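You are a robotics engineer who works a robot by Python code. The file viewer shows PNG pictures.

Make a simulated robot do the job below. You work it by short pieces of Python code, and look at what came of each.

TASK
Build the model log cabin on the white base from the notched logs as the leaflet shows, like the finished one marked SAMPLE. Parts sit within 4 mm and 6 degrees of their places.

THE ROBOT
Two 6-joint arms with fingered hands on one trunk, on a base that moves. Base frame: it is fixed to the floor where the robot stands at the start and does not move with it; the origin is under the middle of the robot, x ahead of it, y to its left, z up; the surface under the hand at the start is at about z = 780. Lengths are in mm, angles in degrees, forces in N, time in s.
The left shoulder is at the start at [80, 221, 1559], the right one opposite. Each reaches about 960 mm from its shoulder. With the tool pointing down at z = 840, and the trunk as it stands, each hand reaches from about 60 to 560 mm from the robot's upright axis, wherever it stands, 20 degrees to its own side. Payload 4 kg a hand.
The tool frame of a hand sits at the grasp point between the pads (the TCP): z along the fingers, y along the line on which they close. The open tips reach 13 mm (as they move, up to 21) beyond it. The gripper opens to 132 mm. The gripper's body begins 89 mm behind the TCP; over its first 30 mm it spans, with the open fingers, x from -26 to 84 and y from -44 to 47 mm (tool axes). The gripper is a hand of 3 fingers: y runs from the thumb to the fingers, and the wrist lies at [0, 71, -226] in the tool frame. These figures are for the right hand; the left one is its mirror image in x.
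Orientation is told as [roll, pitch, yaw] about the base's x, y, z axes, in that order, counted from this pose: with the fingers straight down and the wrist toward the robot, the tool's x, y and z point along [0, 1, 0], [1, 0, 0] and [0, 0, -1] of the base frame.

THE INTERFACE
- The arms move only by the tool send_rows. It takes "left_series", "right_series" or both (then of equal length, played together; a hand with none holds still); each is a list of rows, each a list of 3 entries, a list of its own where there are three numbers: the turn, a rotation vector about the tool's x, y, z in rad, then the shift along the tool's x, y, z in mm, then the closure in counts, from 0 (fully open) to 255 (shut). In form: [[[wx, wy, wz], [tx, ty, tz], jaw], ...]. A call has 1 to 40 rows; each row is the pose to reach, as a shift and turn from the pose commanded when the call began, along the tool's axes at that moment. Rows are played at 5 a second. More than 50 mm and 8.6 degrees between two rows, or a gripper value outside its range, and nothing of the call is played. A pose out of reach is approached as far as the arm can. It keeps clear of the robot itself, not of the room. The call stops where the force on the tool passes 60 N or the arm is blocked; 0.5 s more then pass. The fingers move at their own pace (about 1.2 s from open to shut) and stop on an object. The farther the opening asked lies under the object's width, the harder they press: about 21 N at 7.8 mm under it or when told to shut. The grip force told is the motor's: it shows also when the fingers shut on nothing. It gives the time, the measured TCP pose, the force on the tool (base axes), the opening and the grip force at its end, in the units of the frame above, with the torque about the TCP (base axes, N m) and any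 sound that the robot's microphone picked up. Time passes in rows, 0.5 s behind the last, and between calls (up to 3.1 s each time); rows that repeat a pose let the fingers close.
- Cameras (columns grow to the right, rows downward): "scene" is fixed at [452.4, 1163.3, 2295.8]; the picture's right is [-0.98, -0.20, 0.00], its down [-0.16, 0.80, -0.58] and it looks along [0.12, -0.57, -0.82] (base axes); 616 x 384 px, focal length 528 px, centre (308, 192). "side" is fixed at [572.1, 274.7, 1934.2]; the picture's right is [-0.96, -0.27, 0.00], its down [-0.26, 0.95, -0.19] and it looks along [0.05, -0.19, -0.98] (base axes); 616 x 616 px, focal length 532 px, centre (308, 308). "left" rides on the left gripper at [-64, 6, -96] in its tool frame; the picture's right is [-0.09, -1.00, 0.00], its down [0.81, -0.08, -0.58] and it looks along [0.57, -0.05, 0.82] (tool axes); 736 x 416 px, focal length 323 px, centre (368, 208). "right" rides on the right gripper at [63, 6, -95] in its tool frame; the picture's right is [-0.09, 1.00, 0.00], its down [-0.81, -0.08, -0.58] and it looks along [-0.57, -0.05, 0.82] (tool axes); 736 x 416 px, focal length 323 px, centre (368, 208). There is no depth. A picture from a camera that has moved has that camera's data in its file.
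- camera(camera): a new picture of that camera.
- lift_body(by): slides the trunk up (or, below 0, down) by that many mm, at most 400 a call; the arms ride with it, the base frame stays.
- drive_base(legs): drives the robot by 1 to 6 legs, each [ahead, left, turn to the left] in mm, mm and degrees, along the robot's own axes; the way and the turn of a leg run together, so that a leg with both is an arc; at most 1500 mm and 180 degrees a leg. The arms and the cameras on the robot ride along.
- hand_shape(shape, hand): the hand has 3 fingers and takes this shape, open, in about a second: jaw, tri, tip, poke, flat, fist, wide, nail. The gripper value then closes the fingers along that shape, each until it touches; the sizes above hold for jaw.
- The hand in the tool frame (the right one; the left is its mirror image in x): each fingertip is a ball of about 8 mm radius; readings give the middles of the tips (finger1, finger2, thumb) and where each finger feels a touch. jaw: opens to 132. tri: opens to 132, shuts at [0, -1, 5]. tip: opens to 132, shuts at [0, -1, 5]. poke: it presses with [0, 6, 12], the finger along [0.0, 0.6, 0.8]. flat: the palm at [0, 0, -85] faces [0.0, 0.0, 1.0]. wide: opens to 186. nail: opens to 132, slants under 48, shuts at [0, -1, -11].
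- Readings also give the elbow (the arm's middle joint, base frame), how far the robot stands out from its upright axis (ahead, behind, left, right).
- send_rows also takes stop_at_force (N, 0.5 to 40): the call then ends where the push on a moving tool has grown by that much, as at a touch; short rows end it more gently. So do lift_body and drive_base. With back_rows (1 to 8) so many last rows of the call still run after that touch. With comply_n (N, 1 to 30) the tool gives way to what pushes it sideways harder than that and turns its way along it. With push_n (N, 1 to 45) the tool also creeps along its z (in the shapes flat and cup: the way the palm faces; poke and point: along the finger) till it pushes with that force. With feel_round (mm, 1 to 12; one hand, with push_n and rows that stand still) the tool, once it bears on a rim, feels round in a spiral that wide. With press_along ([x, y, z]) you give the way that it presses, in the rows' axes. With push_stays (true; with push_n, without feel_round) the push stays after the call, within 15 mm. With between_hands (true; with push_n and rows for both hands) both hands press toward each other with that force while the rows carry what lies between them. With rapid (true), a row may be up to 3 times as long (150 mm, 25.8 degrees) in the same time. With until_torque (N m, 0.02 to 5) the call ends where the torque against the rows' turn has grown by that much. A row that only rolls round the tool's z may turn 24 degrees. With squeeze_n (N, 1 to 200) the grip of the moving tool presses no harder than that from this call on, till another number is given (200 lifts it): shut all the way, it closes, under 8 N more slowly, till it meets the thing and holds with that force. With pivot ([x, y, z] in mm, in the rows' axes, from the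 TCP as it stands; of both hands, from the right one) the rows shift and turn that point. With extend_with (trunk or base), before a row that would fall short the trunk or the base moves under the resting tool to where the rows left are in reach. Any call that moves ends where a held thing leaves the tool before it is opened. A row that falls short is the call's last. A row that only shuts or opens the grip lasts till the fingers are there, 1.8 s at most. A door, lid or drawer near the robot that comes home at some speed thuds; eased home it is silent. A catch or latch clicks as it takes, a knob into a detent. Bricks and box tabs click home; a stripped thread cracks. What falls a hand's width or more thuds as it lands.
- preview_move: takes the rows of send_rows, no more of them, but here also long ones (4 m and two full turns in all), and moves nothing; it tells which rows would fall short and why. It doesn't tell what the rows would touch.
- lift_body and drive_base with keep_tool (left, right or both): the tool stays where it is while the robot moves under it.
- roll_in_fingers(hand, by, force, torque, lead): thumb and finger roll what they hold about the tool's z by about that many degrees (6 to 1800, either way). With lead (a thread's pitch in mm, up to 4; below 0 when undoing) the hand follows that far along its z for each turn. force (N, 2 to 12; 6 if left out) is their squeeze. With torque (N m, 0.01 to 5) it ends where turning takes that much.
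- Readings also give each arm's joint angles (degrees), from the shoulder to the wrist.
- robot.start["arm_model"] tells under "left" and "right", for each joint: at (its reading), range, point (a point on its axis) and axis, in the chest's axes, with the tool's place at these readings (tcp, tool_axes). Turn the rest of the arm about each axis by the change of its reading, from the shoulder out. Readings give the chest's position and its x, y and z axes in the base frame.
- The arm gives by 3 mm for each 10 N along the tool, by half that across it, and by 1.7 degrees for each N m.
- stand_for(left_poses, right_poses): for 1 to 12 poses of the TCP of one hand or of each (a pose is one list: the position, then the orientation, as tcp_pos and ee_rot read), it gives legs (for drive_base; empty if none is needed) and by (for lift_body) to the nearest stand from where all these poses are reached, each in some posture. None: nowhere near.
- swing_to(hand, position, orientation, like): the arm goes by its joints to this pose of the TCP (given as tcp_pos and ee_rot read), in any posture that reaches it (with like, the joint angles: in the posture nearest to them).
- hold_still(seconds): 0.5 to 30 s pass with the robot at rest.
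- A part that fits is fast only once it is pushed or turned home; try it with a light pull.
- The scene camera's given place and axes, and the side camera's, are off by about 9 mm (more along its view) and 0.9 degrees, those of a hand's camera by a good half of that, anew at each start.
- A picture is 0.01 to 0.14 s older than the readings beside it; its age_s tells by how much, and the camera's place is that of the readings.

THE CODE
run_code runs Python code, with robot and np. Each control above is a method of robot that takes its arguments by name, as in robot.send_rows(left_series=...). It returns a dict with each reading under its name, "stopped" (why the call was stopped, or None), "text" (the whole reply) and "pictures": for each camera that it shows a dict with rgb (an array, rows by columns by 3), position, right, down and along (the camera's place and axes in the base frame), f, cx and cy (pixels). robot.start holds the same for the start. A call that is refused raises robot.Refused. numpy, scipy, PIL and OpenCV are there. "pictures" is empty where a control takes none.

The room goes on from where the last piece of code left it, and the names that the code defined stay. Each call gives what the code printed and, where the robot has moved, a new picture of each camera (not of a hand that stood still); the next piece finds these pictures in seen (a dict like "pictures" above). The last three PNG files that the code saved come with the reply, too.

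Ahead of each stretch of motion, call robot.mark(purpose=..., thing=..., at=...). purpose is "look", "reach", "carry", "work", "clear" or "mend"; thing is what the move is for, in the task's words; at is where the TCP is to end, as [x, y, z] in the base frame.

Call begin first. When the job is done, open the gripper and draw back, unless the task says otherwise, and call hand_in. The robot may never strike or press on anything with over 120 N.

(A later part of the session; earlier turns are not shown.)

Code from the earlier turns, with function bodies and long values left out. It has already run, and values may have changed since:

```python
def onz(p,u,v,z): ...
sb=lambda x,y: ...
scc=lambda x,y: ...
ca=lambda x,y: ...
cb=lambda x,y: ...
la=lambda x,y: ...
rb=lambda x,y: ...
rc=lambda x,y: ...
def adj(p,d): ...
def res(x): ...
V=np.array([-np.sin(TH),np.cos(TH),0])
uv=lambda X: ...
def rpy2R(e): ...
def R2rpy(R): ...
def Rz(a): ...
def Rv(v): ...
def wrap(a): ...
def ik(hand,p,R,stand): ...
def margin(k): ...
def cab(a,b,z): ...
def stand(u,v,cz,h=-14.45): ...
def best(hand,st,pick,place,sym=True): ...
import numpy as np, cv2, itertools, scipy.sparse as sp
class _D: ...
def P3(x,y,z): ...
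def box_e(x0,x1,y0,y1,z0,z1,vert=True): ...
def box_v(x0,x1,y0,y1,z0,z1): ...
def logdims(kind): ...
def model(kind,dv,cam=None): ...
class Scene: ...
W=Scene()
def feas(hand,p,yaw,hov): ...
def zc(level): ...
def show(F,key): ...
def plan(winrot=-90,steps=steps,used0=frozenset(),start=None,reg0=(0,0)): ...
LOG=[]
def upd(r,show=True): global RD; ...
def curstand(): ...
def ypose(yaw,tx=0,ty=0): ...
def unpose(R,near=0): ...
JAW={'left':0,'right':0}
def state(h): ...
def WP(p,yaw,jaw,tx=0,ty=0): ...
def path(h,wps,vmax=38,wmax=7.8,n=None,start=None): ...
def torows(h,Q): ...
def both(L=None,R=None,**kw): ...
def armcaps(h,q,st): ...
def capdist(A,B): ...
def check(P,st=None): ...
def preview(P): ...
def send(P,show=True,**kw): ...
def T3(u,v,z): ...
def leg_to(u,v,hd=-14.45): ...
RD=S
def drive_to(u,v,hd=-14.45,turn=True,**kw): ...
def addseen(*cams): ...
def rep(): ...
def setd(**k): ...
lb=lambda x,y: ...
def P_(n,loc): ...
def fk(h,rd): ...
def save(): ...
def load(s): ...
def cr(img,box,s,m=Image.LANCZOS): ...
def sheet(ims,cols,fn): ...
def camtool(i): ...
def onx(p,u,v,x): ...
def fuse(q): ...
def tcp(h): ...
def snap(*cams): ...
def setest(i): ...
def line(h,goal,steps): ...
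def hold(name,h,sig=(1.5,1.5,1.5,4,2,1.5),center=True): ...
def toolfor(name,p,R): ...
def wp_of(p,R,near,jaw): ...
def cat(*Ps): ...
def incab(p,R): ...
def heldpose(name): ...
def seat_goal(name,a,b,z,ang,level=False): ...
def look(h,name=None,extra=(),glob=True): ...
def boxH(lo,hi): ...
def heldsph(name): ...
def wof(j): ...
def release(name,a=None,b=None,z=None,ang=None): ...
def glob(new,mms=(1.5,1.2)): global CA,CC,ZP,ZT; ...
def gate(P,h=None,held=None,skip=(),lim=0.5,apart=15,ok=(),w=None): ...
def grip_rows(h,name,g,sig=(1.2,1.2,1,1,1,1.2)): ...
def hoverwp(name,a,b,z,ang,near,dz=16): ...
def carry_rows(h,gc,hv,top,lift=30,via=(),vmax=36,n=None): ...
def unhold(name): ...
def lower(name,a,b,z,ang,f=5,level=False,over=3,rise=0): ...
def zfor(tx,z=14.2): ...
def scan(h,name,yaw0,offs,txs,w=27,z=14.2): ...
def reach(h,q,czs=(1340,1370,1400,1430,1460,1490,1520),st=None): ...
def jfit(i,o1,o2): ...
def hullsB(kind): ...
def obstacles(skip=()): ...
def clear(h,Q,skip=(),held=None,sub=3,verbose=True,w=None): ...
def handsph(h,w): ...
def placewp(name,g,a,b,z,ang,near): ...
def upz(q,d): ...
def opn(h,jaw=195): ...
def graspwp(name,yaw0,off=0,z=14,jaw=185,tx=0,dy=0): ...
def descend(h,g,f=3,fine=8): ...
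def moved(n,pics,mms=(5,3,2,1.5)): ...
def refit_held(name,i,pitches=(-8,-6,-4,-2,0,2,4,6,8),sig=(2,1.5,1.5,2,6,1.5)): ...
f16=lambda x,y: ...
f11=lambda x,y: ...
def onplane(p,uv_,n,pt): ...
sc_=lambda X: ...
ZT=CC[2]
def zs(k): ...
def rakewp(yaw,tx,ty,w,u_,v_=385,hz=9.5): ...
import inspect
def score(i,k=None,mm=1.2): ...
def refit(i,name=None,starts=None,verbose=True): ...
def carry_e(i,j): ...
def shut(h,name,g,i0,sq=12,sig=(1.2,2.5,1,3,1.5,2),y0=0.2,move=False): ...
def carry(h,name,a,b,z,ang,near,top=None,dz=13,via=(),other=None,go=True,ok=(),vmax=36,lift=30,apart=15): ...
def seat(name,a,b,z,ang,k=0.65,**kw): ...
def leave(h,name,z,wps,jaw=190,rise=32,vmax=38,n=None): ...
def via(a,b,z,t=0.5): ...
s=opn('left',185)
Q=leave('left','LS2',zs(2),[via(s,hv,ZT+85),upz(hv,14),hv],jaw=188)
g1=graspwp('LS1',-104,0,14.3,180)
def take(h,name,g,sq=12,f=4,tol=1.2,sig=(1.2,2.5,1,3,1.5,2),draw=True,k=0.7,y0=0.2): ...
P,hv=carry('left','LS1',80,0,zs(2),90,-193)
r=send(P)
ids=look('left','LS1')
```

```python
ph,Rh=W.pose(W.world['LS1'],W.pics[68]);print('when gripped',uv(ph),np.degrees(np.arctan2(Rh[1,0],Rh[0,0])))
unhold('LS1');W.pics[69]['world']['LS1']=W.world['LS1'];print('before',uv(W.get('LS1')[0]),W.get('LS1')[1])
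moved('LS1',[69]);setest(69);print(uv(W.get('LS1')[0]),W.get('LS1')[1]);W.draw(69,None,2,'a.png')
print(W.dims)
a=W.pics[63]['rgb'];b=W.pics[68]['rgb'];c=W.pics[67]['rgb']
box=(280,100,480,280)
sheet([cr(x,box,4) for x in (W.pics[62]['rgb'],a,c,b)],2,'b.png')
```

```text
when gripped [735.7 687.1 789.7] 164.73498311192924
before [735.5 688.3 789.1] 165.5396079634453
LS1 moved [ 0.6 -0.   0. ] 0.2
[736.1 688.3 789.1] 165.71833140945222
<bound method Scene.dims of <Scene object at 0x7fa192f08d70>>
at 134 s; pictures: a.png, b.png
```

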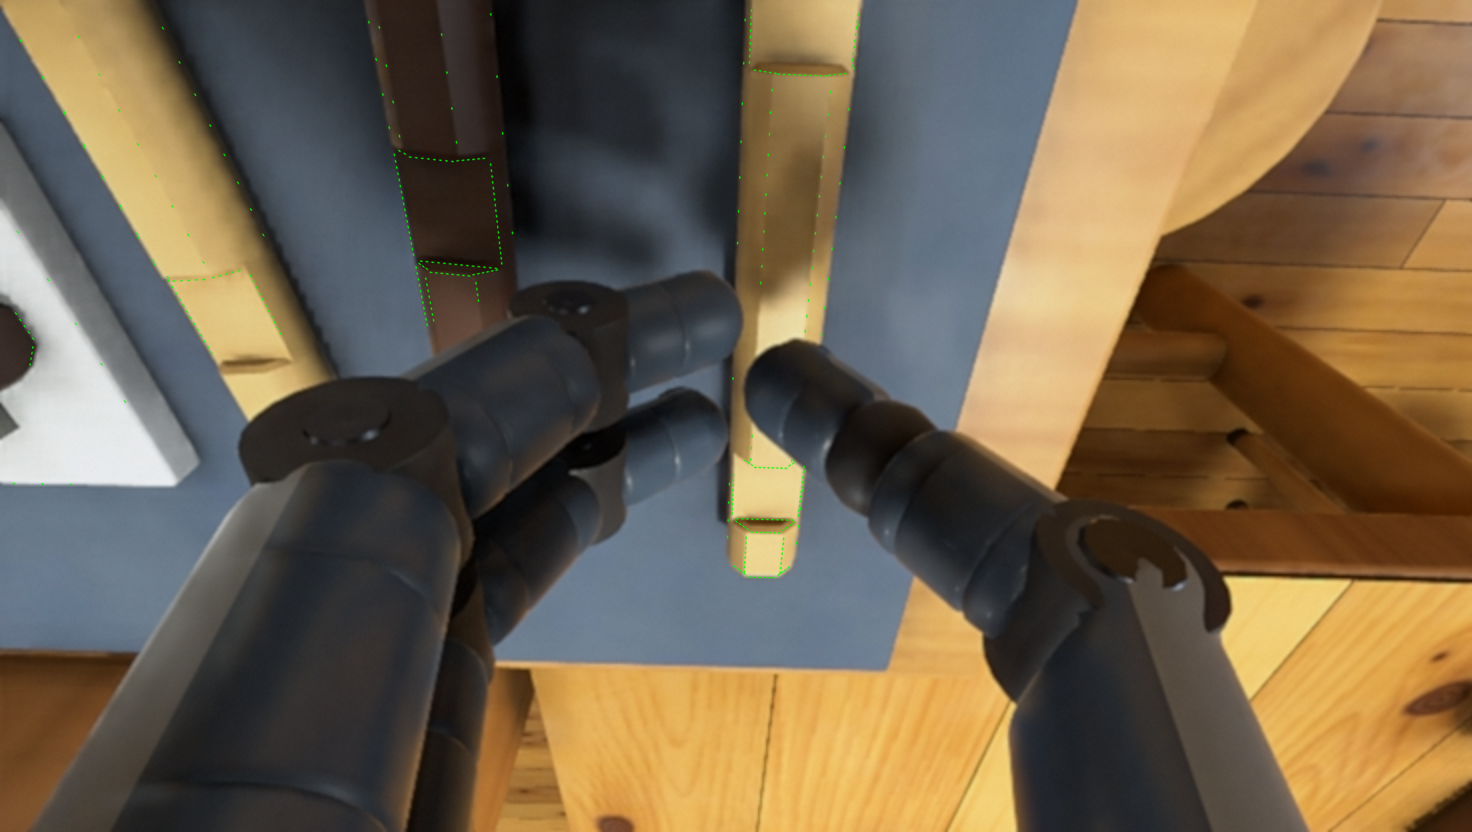

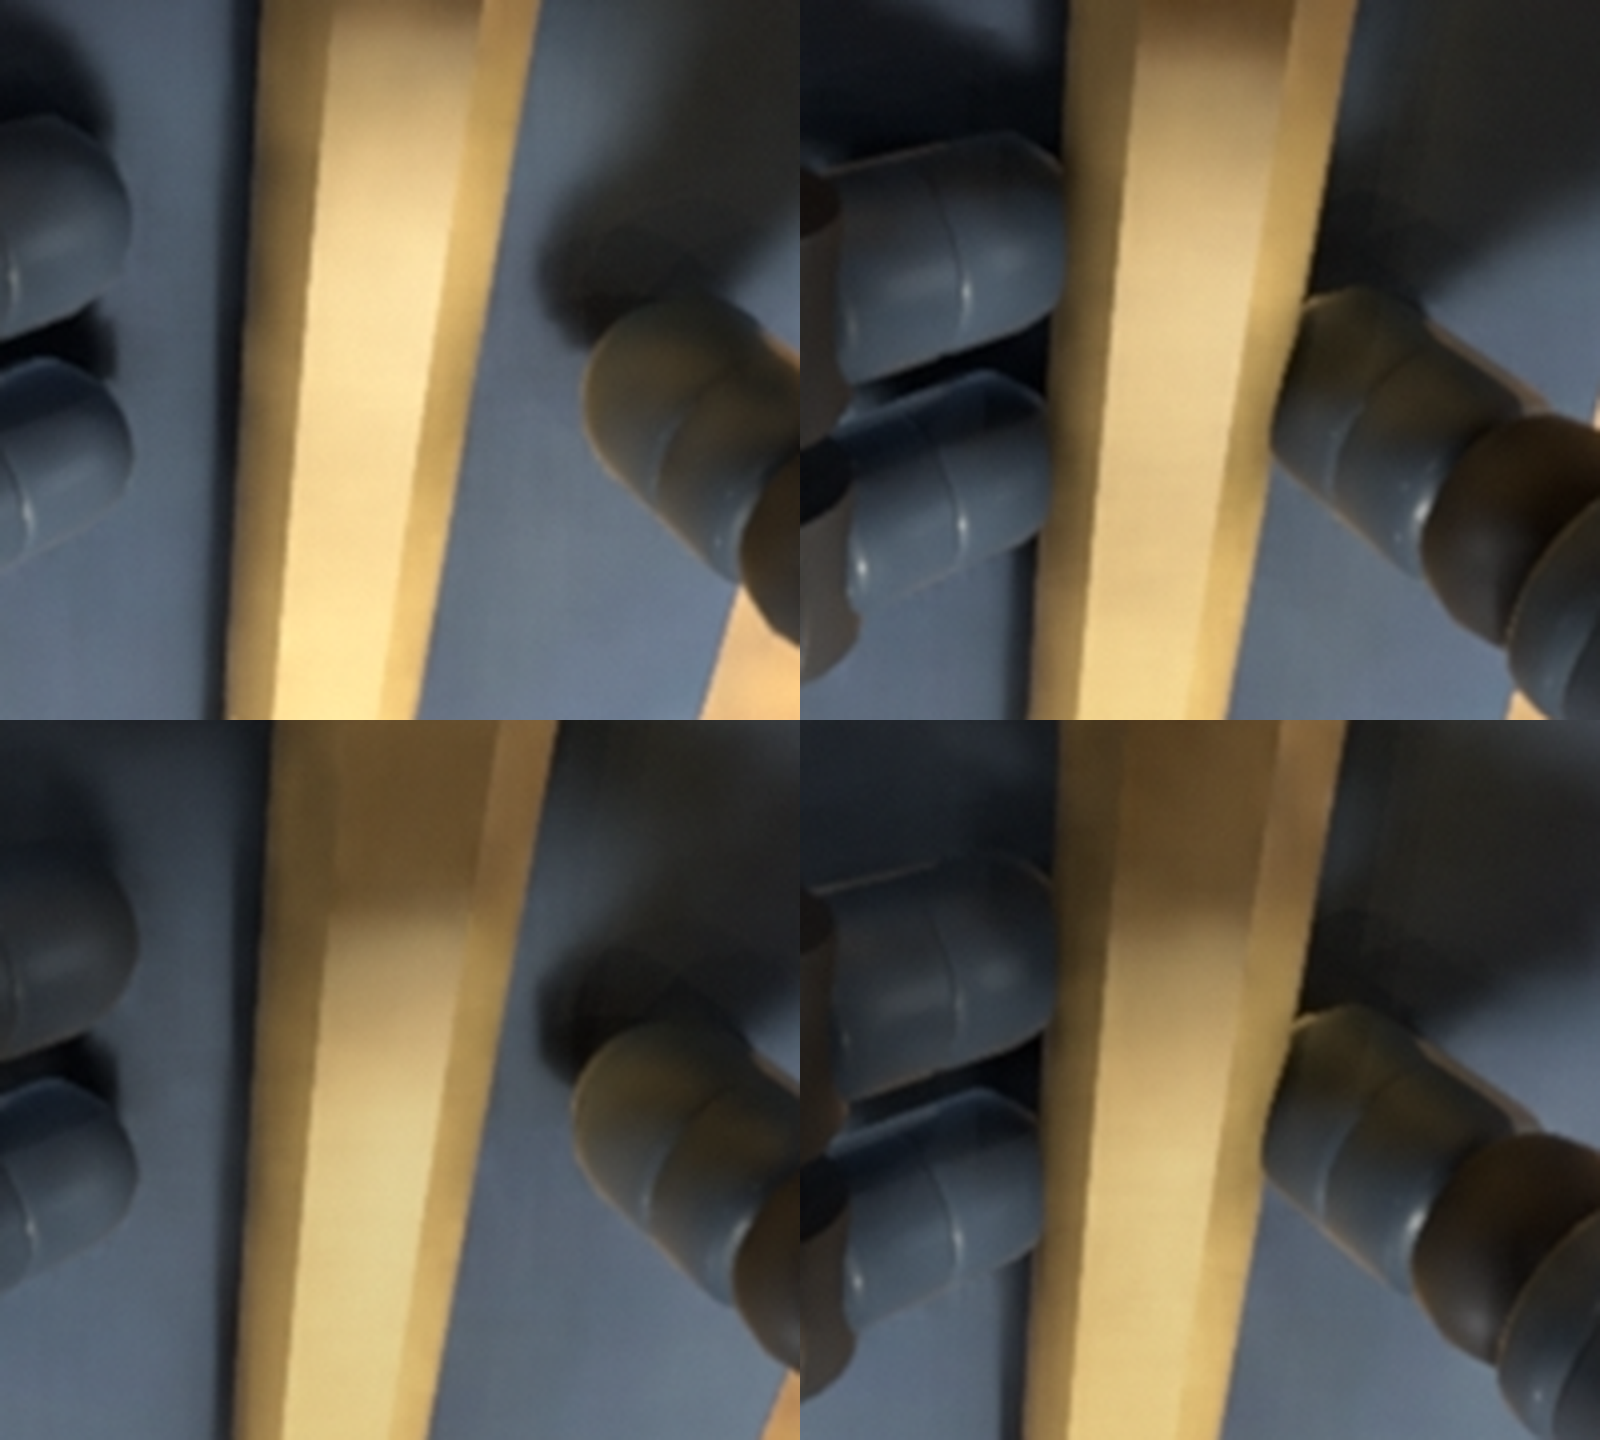

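```python
print([repr(x) for x in P['left'][:,6]])
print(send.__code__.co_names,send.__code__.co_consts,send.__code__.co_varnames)
import dis
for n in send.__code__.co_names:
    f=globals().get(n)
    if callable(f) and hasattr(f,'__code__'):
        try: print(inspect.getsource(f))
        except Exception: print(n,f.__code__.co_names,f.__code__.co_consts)
print(W.dims())
print(r['text'])
```

```text
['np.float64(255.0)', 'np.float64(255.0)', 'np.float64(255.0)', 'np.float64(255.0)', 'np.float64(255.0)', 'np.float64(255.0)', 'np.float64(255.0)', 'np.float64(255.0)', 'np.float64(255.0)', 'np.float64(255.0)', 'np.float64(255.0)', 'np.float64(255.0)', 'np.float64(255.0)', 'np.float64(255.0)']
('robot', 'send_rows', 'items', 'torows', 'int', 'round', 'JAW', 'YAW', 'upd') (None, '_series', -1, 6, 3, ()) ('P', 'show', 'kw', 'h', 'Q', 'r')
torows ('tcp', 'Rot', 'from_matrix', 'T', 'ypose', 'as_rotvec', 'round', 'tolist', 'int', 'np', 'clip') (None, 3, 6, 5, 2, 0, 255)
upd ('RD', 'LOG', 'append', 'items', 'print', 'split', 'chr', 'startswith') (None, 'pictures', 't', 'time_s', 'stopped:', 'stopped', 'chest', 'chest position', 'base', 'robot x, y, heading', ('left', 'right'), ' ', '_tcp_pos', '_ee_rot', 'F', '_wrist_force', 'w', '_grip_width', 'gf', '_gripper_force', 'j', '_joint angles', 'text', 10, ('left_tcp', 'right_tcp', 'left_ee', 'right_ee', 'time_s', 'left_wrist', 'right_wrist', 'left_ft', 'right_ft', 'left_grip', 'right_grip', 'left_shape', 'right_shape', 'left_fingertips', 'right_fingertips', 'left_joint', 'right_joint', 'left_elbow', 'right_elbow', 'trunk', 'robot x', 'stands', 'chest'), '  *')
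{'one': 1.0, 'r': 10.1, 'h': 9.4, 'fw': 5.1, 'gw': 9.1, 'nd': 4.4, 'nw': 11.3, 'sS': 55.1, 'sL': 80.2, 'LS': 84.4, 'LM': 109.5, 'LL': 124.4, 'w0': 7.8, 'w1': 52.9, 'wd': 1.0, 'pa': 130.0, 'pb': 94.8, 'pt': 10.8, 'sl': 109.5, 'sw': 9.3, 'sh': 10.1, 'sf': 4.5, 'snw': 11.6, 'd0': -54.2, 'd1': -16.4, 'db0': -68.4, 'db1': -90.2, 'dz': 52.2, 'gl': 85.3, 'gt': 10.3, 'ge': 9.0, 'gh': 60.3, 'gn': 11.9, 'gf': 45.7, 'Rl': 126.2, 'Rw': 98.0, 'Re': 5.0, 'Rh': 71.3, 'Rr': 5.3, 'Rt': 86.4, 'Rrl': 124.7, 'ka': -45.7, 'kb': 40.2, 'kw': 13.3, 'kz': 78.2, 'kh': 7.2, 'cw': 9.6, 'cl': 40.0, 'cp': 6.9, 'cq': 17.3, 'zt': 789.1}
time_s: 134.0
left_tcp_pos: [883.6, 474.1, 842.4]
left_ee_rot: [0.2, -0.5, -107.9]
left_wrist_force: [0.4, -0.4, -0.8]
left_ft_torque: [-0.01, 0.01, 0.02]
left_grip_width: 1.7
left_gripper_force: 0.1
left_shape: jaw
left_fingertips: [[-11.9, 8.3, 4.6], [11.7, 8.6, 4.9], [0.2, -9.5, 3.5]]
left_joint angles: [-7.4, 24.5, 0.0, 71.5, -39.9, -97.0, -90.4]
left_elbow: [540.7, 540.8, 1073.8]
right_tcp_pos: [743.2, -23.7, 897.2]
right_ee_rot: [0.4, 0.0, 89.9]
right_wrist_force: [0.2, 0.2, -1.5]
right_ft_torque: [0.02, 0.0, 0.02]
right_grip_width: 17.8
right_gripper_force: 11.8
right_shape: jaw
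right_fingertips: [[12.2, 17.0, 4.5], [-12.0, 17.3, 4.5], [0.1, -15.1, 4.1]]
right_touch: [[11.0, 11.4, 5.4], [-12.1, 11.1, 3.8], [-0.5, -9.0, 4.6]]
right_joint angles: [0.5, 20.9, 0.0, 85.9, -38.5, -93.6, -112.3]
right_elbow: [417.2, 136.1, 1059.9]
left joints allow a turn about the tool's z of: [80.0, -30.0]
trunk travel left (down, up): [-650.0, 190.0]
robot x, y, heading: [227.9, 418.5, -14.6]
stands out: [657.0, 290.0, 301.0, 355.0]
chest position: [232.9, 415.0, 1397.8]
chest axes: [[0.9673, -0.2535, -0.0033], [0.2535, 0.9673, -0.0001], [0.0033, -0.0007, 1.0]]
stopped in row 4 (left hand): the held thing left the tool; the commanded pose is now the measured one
at 134 s; pictures: none, as the robot has not moved
```

```python
g1=graspwp('LS1',-104,0,14.2,182);s=state('left');print(s.round(1),JAW)
hv=upz(g1,24);a1=s+(hv-s)*0.4;a1[6]=182;a2=s+(hv-s)*0.75;a2[6]=182
Q=np.array([a1,a2,hv]);P={'left':Q};gate(P)
robot.mark(purpose='mend',thing='light short log that slipped out of the fingers',at=[float(x) for x in g1[:3]])
r=send(P);ids=look('left');moved('LS1',ids,mms=(2.5,1.5,1.2));g1=graspwp('LS1',-104,0,14.2,182)
ids=take('left','LS1',g1,sq=15)
print(RD['left_fingertips'])
```

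```text
[ 882.6  473.9  842.4 -107.9   -0.4    0.2  255. ] {'left': 255, 'right': 255}
rows 3 arms apart 260 {'left': (np.float64(18.1), 0, 1, [-6.0, 26.0, 67.0, 40.0, -97.0, 87.0])}
clear [('LS1', 17.7, 2.0), ('table', 25.3, 2.0), ('DL1', 29.0, 2.0)]
t 135.1 stopped: None chest [232.5, 414.7, 1397.8] base [228.0, 418.5, -14.6]
  left [885.9, 481.6, 825.9] [-0.2, 0.2, -104.1] F [-0.6, 0.9, 0.1] w 35.6 gf 0.0 j [-6.6, 25.5, 0.0, 67.4, -40.1, -96.8, -86.4]
  right [742.8, -23.8, 897.4] [0.3, 0.0, 89.9] F [-0.7, -0.7, -0.9] w 17.8 gf 11.9 j [0.5, 20.9, 0.0, 86.0, -38.5, -93.7, -112.3]
  * ['right_touch: [[10.7, 11.1, 5.2], [-11.9, 11.0, 4.9], [-0.1, -8.7, 4.2]]', "left joints allow a turn about the tool's z of: [80.0, -40.0]"]
pic [70] e [-0.32  0.45  1.05 -0.01 -0.    0.01]
LS1 moved [-0.6 -0.9 -0. ] -0.1
clear [('table', 1.3, 8.0), ('LS1', 8.3, 6.7), ('DL1', 12.1, 8.0)]
shift [ -0.6  -0.4 -24.   -0.3  -0.2   0.2]
t 137.3 stopped: None chest [232.5, 414.8, 1397.8] base [228.0, 418.5, -14.6]
  left [883.6, 483.2, 802.5] [0.4, 0.1, -104.1] F [-0.1, 0.6, -0.2] w 35.6 gf 0.1 j [-6.6, 25.4, 0.0, 63.5, -39.7, -93.4, -83.4]
  right [742.8, -23.7, 897.4] [0.3, 0.0, 89.9] F [-0.1, -0.6, -0.1] w 17.8 gf 11.8 j [0.5, 20.9, 0.0, 86.0, -38.5, -93.7, -112.3]
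  * ['left_touch: [-, -, [-4.8, -30.2, 15.6]]', 'right_touch: [[10.3, 11.0, 4.7], [-10.9, 11.4, 5.0], [0.1, -8.9, 4.2]]', "left joints allow a turn about the tool's z of: [80.0, -80.0]"]
pic [71] e [ 0.52 -1.09 -0.24 -0.02  0.02 -0.  ]
left to go [-0.9  0.6  1.1 -0.4 -0.  -0.4]
t 138.7 stopped: None chest [232.6, 414.8, 1397.7] base [228.0, 418.5, -14.6]
  left [883.7, 482.9, 802.3] [0.4, 0.0, -104.1] F [0.5, 0.3, -0.4] w 15.3 gf 14.9 j [-6.6, 25.4, 0.0, 63.4, -39.7, -93.3, -83.3]
  right [742.9, -23.8, 897.3] [0.3, 0.0, 89.9] F [-0.9, 0.1, 0.4] w 17.8 gf 12.0 j [0.5, 20.9, 0.0, 86.0, -38.5, -93.7, -112.3]
  * ['left_mean force: [0.15, 0.29, 0.92]', 'left_touch: [[-12.0, 11.2, 5.3], [11.0, 10.6, 6.0], [0.2, -8.6, 4.3]]', 'right_mean force: [-0.11, 0.07, -0.51]', 'right_touch: [[11.4, 10.8, 5.2], [-12.1, 11.4, 4.9], [-0.1, -9.2, 4.6]]', "left joints allow a turn about the tool's z of: [80.0, -80.0]"]
LS1 in hand [-1.18  0.78  3.05] cabin [ 68.92 254.66  -9.68 179.76   0.25  -2.06] score 74
[[-12.1, 15.8, 5.7], [11.7, 15.8, 5.0], [0.5, -15.2, 3.3]]
at 139 s; pictures: scene, left, side, a.png
```

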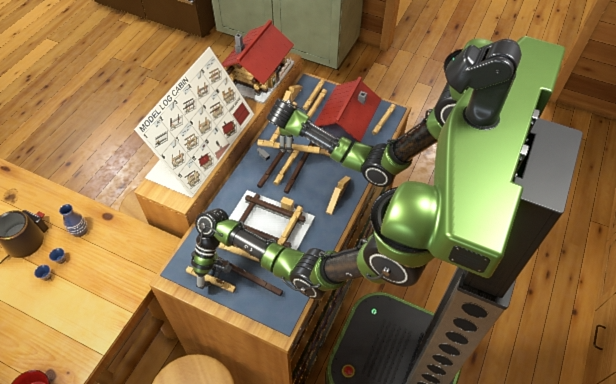

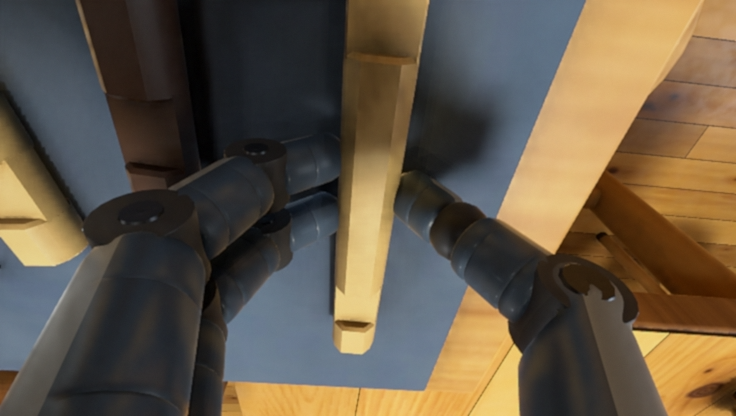

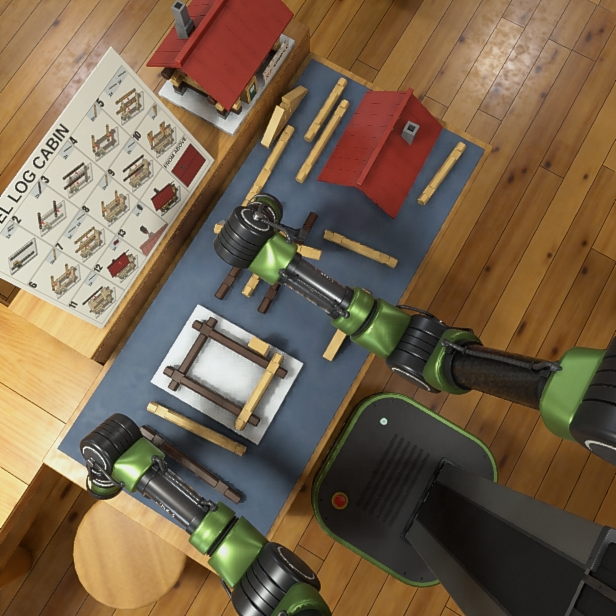

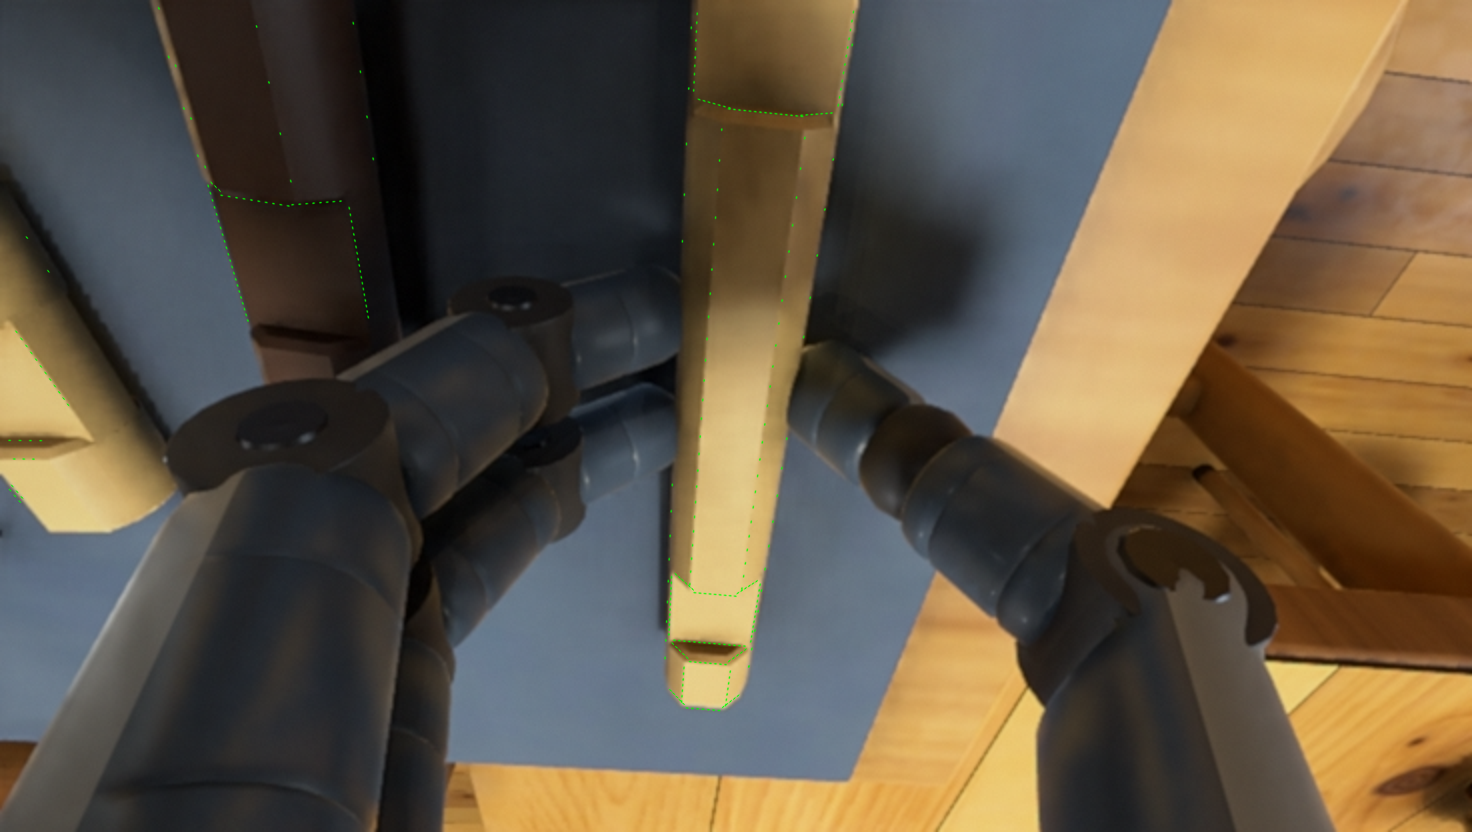

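```python
def carry(h,name,a,b,z,ang,near,top=None,dz=13,via=(),other=None,ok=(),vmax=34,lift=26,apart=15,soft=(3,9,17)):
    hv=hoverwp(name,a,b,z,ang,near,dz=dz);gc=opn(h,255);pre=np.array([upz(gc,d) for d in soft]);g2=pre[-1]
    top=top or max(hv[2]+32,gc[2]+66)
    Q=np.vstack([pre,carry_rows(h,g2,hv,top,via=via,vmax=vmax,lift=lift)])
    P={h:Q}
    if other is not None:
        o='left' if h=='right' else 'right';Qo=path(o,other);n=max(len(Q),len(Qo))
        P={h:np.vstack([pre,carry_rows(h,g2,hv,top,via=via,vmax=vmax,lift=lift,n=n-len(pre))]),o:path(o,other,n=n)}
    gate(P,h,held=name,ok=ok,apart=apart)
    return P,hv
P,hv=carry('left','LS1',80,0,zs(2),90,-193)
robot.mark(purpose='carry',thing='light short log (step 4, far end)',at=[float(x) for x in upz(hv,-13)[:3]])
r=send(P);ids=look('left','LS1');W.draw(ids[0],None,2,'a.png')
```

```text
rows 17 arms apart 77 {'left': (np.float64(16.2), 4, 6, [-27.0, 27.0, 68.0, 19.0, -62.0, 149.0])}
clear [('*table', 2.5, 0.0), ('table', 2.9, 0.0), ('*DM2', 7.3, 16.0), ('*DM1', 7.8, 16.0), ('*DS1', 13.5, 16.0), ('DS1', 16.3, 16.0), ('DL1', 19.4, 0.0)]
t 140.7 stopped: stopped in row 8 (left hand): the held thing left the tool; the commanded pose is now the measured one chest [232.7, 415.0, 1397.8] base [227.9, 418.5, -14.6]
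  left [878.1, 450.7, 866.3] [0.0, -0.4, -115.4] F [-0.3, 0.6, 0.0] w 0.3 gf 6.3 j [-9.7, 23.9, 0.0, 76.4, -40.0, -97.2, -97.1]
  right [743.0, -23.7, 897.3] [0.3, 0.0, 89.9] F [0.3, 0.5, -1.0] w 17.8 gf 11.4 j [0.5, 20.9, 0.0, 86.0, -38.5, -93.6, -112.3]
  * ['right_touch: [[10.8, 11.6, 5.8], [-12.1, 10.3, 4.9], [-0.7, -9.1, 3.9]]', "left joints allow a turn about the tool's z of: [70.0, -30.0]", 'stopped in row 8 (left hand): the held thing left the tool; the commanded pose is now the measured one']
pic [73] e [-0.64  0.25 -0.04 -0.01 -0.   -0.03]
LS1 in hand [-1.08  0.48 13.17] cabin [ 69.41 224.29  53.89 167.37  -0.51   0.53]
at 141 s; pictures: scene, left, side, a.png
```

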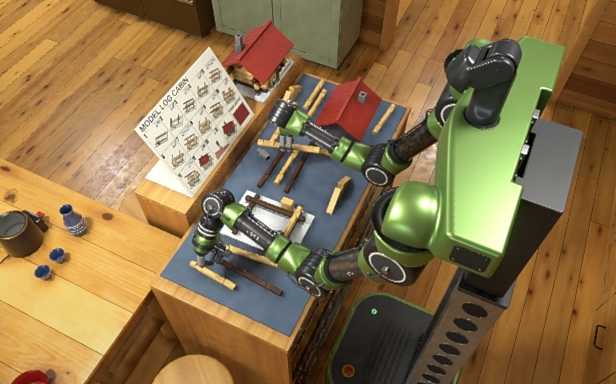

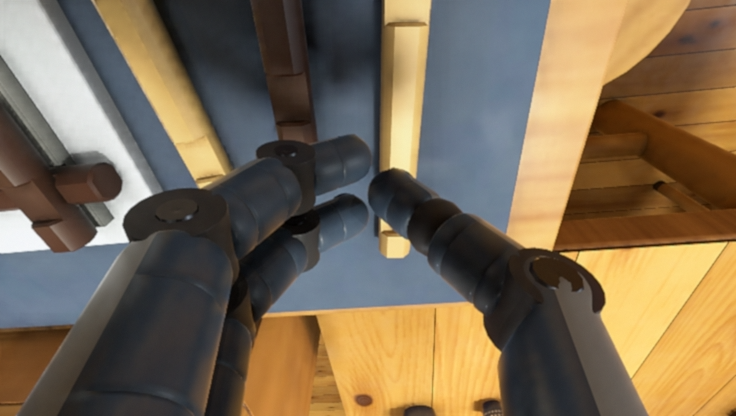

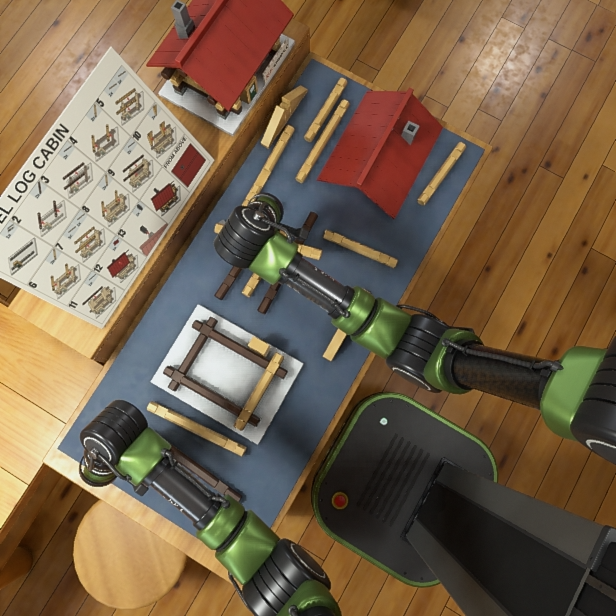

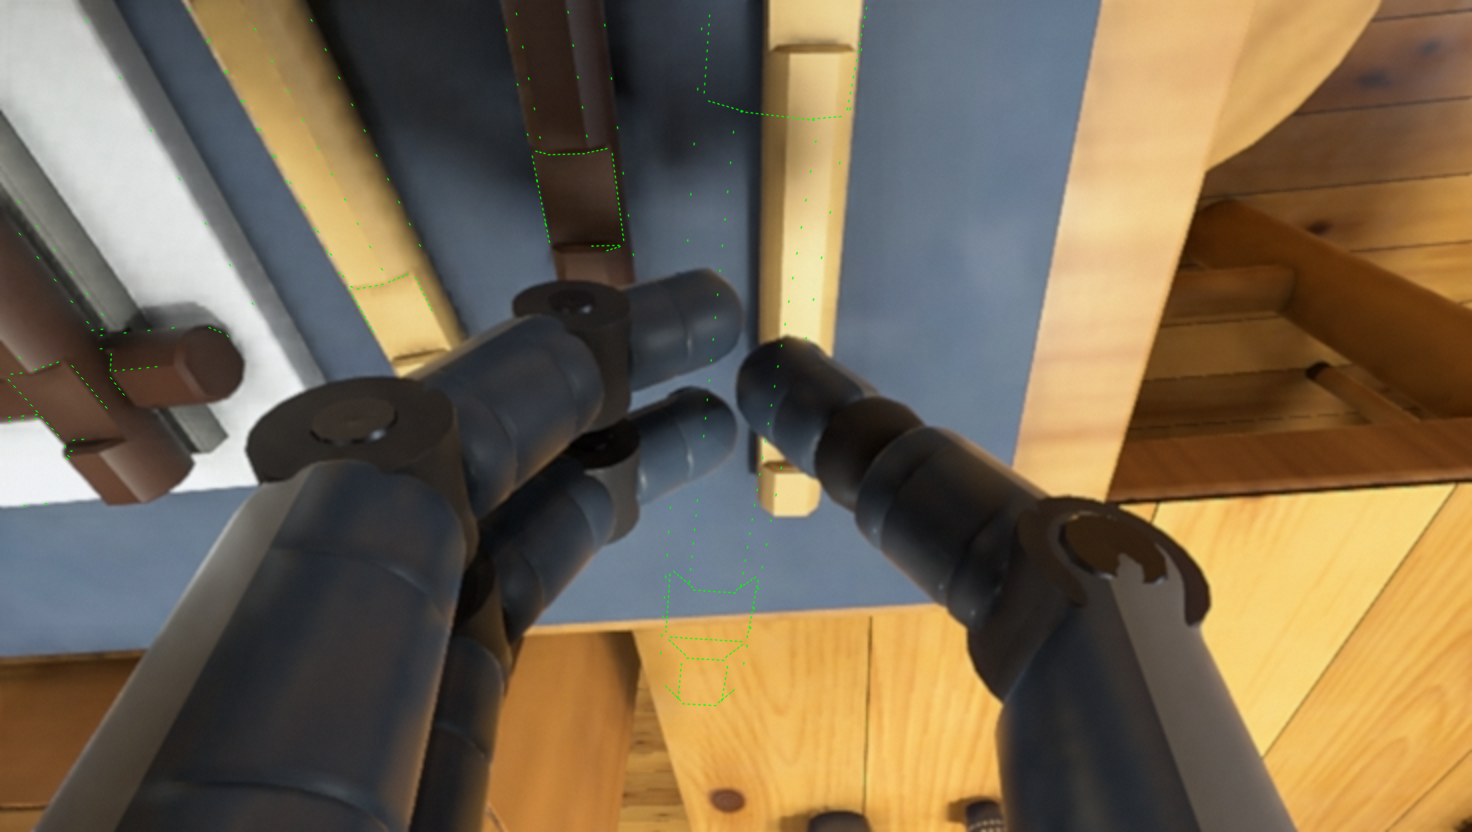

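```python
unhold('LS1');W.pics[73]['world']['LS1']=W.world['LS1']
for r_ in LOG:
    for h in ('left','right'):
        if r_.get(h+'_gripper_force',0)>3 and not (h=='right' and r_['time_s']>120):
            print(r_['time_s'],h,'w',r_[h+'_grip_width'],'gf',r_[h+'_gripper_force'],'tips',r_[h+'_fingertips'],'touch',r_.get(h+'_touch'),'z',r_[h+'_tcp_pos'][2],'rot',r_[h+'_ee_rot'])
```

```text
21.4 left w 16.0 gf 11.8 tips [[-11.8, 15.8, 4.7], [12.2, 16.0, 4.7], [0.4, -15.8, 4.6]] touch [[-10.7, 10.8, 4.8], [11.5, 11.4, 4.7], [-0.2, -8.9, 4.1]] z 829.1 rot [-0.2, -0.1, 166.3]
24.6 left w 15.6 gf 12.2 tips [[-11.8, 15.8, 4.7], [12.2, 16.0, 4.7], [0.4, -15.8, 4.6]] touch [[-11.6, 10.6, 5.5], [12.2, 9.7, 5.2], [0.2, -10.3, 5.1]] z 814.2 rot [-0.2, 0.0, 166.9]
33.2 left w 17.1 gf 11.6 tips [[-12.0, 15.8, 4.9], [12.3, 14.7, 5.0], [-0.3, -17.5, 3.2]] touch [[-11.8, 9.3, 5.1], [12.2, 8.9, 4.9], [-0.6, -10.6, 3.0]] z 835.5 rot [0.1, 0.3, 166.0]
35.3 left w 16.9 gf 12.3 tips [[-12.0, 15.8, 4.9], [12.3, 14.7, 5.0], [-0.3, -17.5, 3.2]] touch [[-10.7, 9.2, 4.8], [12.5, 9.0, 5.0], [0.1, -11.2, 2.7]] z 830.0 rot [0.4, -0.3, 165.9]
43.8 left w 17.0 gf 11.8 tips [[-11.9, 16.6, 5.7], [12.2, 16.3, 5.0], [0.0, -16.0, 2.9]] touch [[-11.6, 9.9, 5.1], [12.4, 9.1, 4.9], [-0.4, -9.4, 4.3]] z 832.5 rot [-0.1, 0.0, 166.8]
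46.1 left w 18.2 gf 12.3 tips [[-11.6, 14.3, 4.8], [12.3, 15.1, 4.6], [0.2, -16.4, 2.7]] touch [[-12.2, 8.0, 3.9], [12.5, 10.1, 4.1], [-0.1, -9.8, 3.4]] z 819.8 rot [0.3, 0.1, 166.3]
48.6 left w 18.3 gf 11.5 tips [[-12.0, 15.4, 3.7], [12.1, 15.2, 3.6], [0.2, -16.4, 2.7]] touch [[-12.4, 9.9, 4.0], [11.9, 9.3, 3.8], [0.3, -10.2, 3.5]] z 814.3 rot [-0.2, -0.1, 166.7]
62.8 right w 0.3 gf 12.0 tips [[12.6, 2.5, 4.8], [-11.9, 1.3, 4.0], [0.5, -4.7, 3.3]] touch None z 841.8 rot [0.5, 9.0, 76.6]
72.1 right w 17.0 gf 12.3 tips [[12.1, 16.1, 5.5], [-12.1, 16.1, 4.6], [0.1, -15.6, 3.4]] touch [[12.5, 10.3, 5.0], [-11.1, 10.4, 4.8], [0.6, -9.8, 5.2]] z 805.0 rot [-0.2, 5.2, 165.7]
75.9 right w 16.9 gf 12.0 tips [[12.1, 16.1, 5.5], [-12.1, 16.1, 4.6], [0.1, -15.6, 3.4]] touch [[11.5, 9.8, 6.0], [-10.7, 9.8, 4.7], [0.1, -10.1, 5.2]] z 837.1 rot [0.1, 5.1, 76.6]
78.8 right w 17.5 gf 12.1 tips [[12.1, 16.1, 5.5], [-11.4, 14.0, 3.6], [0.1, -15.6, 3.4]] touch [[12.1, 10.3, 5.3], [-10.9, 10.1, 5.4], [0.4, -10.2, 4.6]] z 826.5 rot [0.1, 5.1, 76.6]
86.8 right w 15.0 gf 16.0 tips [[12.0, 17.0, 5.0], [-12.3, 16.9, 5.1], [0.6, -15.8, 3.8]] touch [[11.7, 10.6, 6.6], [-11.7, 11.3, 5.9], [-0.2, -9.1, 5.4]] z 804.7 rot [0.1, 4.8, 74.4]
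91.6 right w 15.1 gf 16.4 tips [[11.9, 16.3, 5.0], [-12.3, 16.9, 5.1], [0.6, -15.8, 3.8]] touch [[10.8, 11.3, 4.4], [-10.9, 10.1, 6.4], [0.2, -9.6, 4.9]] z 839.1 rot [-0.2, 5.2, 76.9]
94.3 right w 15.1 gf 15.8 tips [[12.8, 16.2, 3.7], [-12.0, 15.3, 5.7], [0.6, -15.8, 3.8]] touch [[12.1, 9.3, 4.9], [-11.7, 9.5, 5.5], [-0.3, -9.4, 4.5]] z 828.7 rot [-2.7, 5.5, 77.2]
96.2 right w 15.1 gf 15.9 tips [[12.8, 16.2, 3.7], [-12.0, 15.3, 5.7], [0.6, -15.8, 3.8]] touch [[12.3, 10.8, 4.8], [-10.4, 9.6, 6.0], [0.0, -9.3, 4.9]] z 828.3 rot [-2.7, 5.4, 77.2]
97.5 right w 16.5 gf 16.1 tips [[12.8, 16.2, 3.7], [-11.5, 16.2, 5.6], [0.1, -15.0, 2.7]] touch [[12.1, 10.9, 4.6], [-11.1, 10.3, 5.6], [0.0, -8.7, 5.1]] z 827.8 rot [-2.9, 5.5, 77.2]
114.4 right w 17.6 gf 12.1 tips [[12.6, 17.1, 5.7], [-12.3, 16.7, 5.2], [0.6, -14.3, 3.3]] touch [[10.7, 12.6, 4.8], [-12.2, 11.9, 5.4], [-0.6, -8.0, 4.4]] z 803.6 rot [-0.1, 1.4, 164.1]
117.5 right w 17.6 gf 11.7 tips [[12.6, 17.1, 5.7], [-12.3, 16.7, 5.2], [0.6, -14.3, 3.3]] touch [[11.9, 11.2, 5.1], [-10.7, 12.1, 5.8], [-0.7, -7.3, 4.3]] z 896.1 rot [0.2, -0.1, 89.8]
119.2 left w 18.4 gf 11.8 tips [[-12.2, 14.7, 5.5], [11.8, 15.2, 4.8], [0.5, -18.0, 2.7]] touch [[-12.5, 8.9, 5.0], [12.5, 9.3, 4.6], [-0.4, -11.4, 3.5]] z 803.2 rot [-0.1, 0.0, -107.0]
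119.2 right w 17.7 gf 12.4 tips [[12.6, 17.1, 5.7], [-12.0, 17.3, 4.5], [0.1, -15.1, 4.0]] touch [[11.3, 11.3, 5.1], [-11.0, 10.1, 6.2], [0.7, -8.3, 3.4]] z 896.2 rot [0.3, 0.0, 89.9]
122.6 left w 18.4 gf 11.7 tips [[-12.2, 14.7, 5.5], [11.8, 15.2, 4.8], [0.5, -18.0, 2.7]] touch [[-11.4, 8.4, 4.8], [11.9, 9.3, 5.0], [0.2, -11.0, 3.6]] z 845.6 rot [-0.8, -1.5, 166.9]
124.7 left w 18.5 gf 12.1 tips [[-12.2, 14.7, 5.5], [11.8, 15.2, 4.8], [0.5, -18.0, 2.7]] touch [[-12.1, 9.1, 4.4], [11.7, 8.8, 5.1], [0.0, -10.8, 3.2]] z 834.2 rot [0.0, 0.0, 166.5]
132.9 left w 17.3 gf 12.2 tips [[-11.8, 16.2, 5.5], [12.2, 15.8, 5.2], [0.1, -16.0, 2.8]] touch [[-11.4, 10.3, 5.1], [11.6, 9.6, 5.1], [0.8, -10.2, 3.7]] z 803.2 rot [0.2, -0.3, -104.6]
138.7 left w 15.3 gf 14.9 tips [[-12.1, 15.8, 5.7], [11.7, 15.8, 5.0], [0.5, -15.2, 3.3]] touch [[-12.0, 11.2, 5.3], [11.0, 10.6, 6.0], [0.2, -8.6, 4.3]] z 802.3 rot [0.4, 0.0, -104.1]
140.7 left w 0.3 gf 6.3 tips [[-12.7, 8.1, 6.6], [11.4, 7.5, 5.0], [0.8, -8.6, 4.8]] touch None z 866.3 rot [0.0, -0.4, -115.4]
at 141 s; pictures: none, as the robot has not moved
```

```python
i=snap('right')[0]
box=(290,110,470,380)
sheet([cr(W.pics[60]['rgb'],box,4),cr(W.pics[i]['rgb'],box,4)],2,'b.png')
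k=W.world['LS1'];I=W.inst[k];best=None
for dv,da in [(-10,-5),(-15,-7),(-20,-7),(-25,-8),(-20,-10),(-12,-8)]:
    W.add('LS1','S',I['p']+dv*V,Rz(da)@I['R']);k2=W.world['LS1'];W.pics[73]['world']['LS1']=k2
    W.fit([73],mms=(6,4,2.5,1.5),cams=False,dims=False,free=[k2]);sc=score(73,k2);print(dv,da,round(sc),uv(W.get('LS1')[0]),round(W.get('LS1')[1],1))
    if best is None or sc>best[0]:best=(sc,k2)
W.world['LS1']=best[1];W.pics[73]['world']['LS1']=best[1];W.fit([73],mms=(2,1.2),cams=False,dims=False,free=[best[1]]);setest(73);W.draw(73,None,2,'a.png')
```

```text
-10 -5 20 [738.2 677.5 789.1] 160.6
-15 -7 63 [737.8 671.9 789.1] 160.5
-20 -7 19 [737.3 669.7 789.1] 156.9
-25 -8 9 [735.  661.1 789.1] 157.9
-20 -10 16 [737.2 669.2 789.1] 156.3
-12 -8 23 [738.1 676.  789.1] 157.6
at 141 s; pictures: b.png, a.png
```

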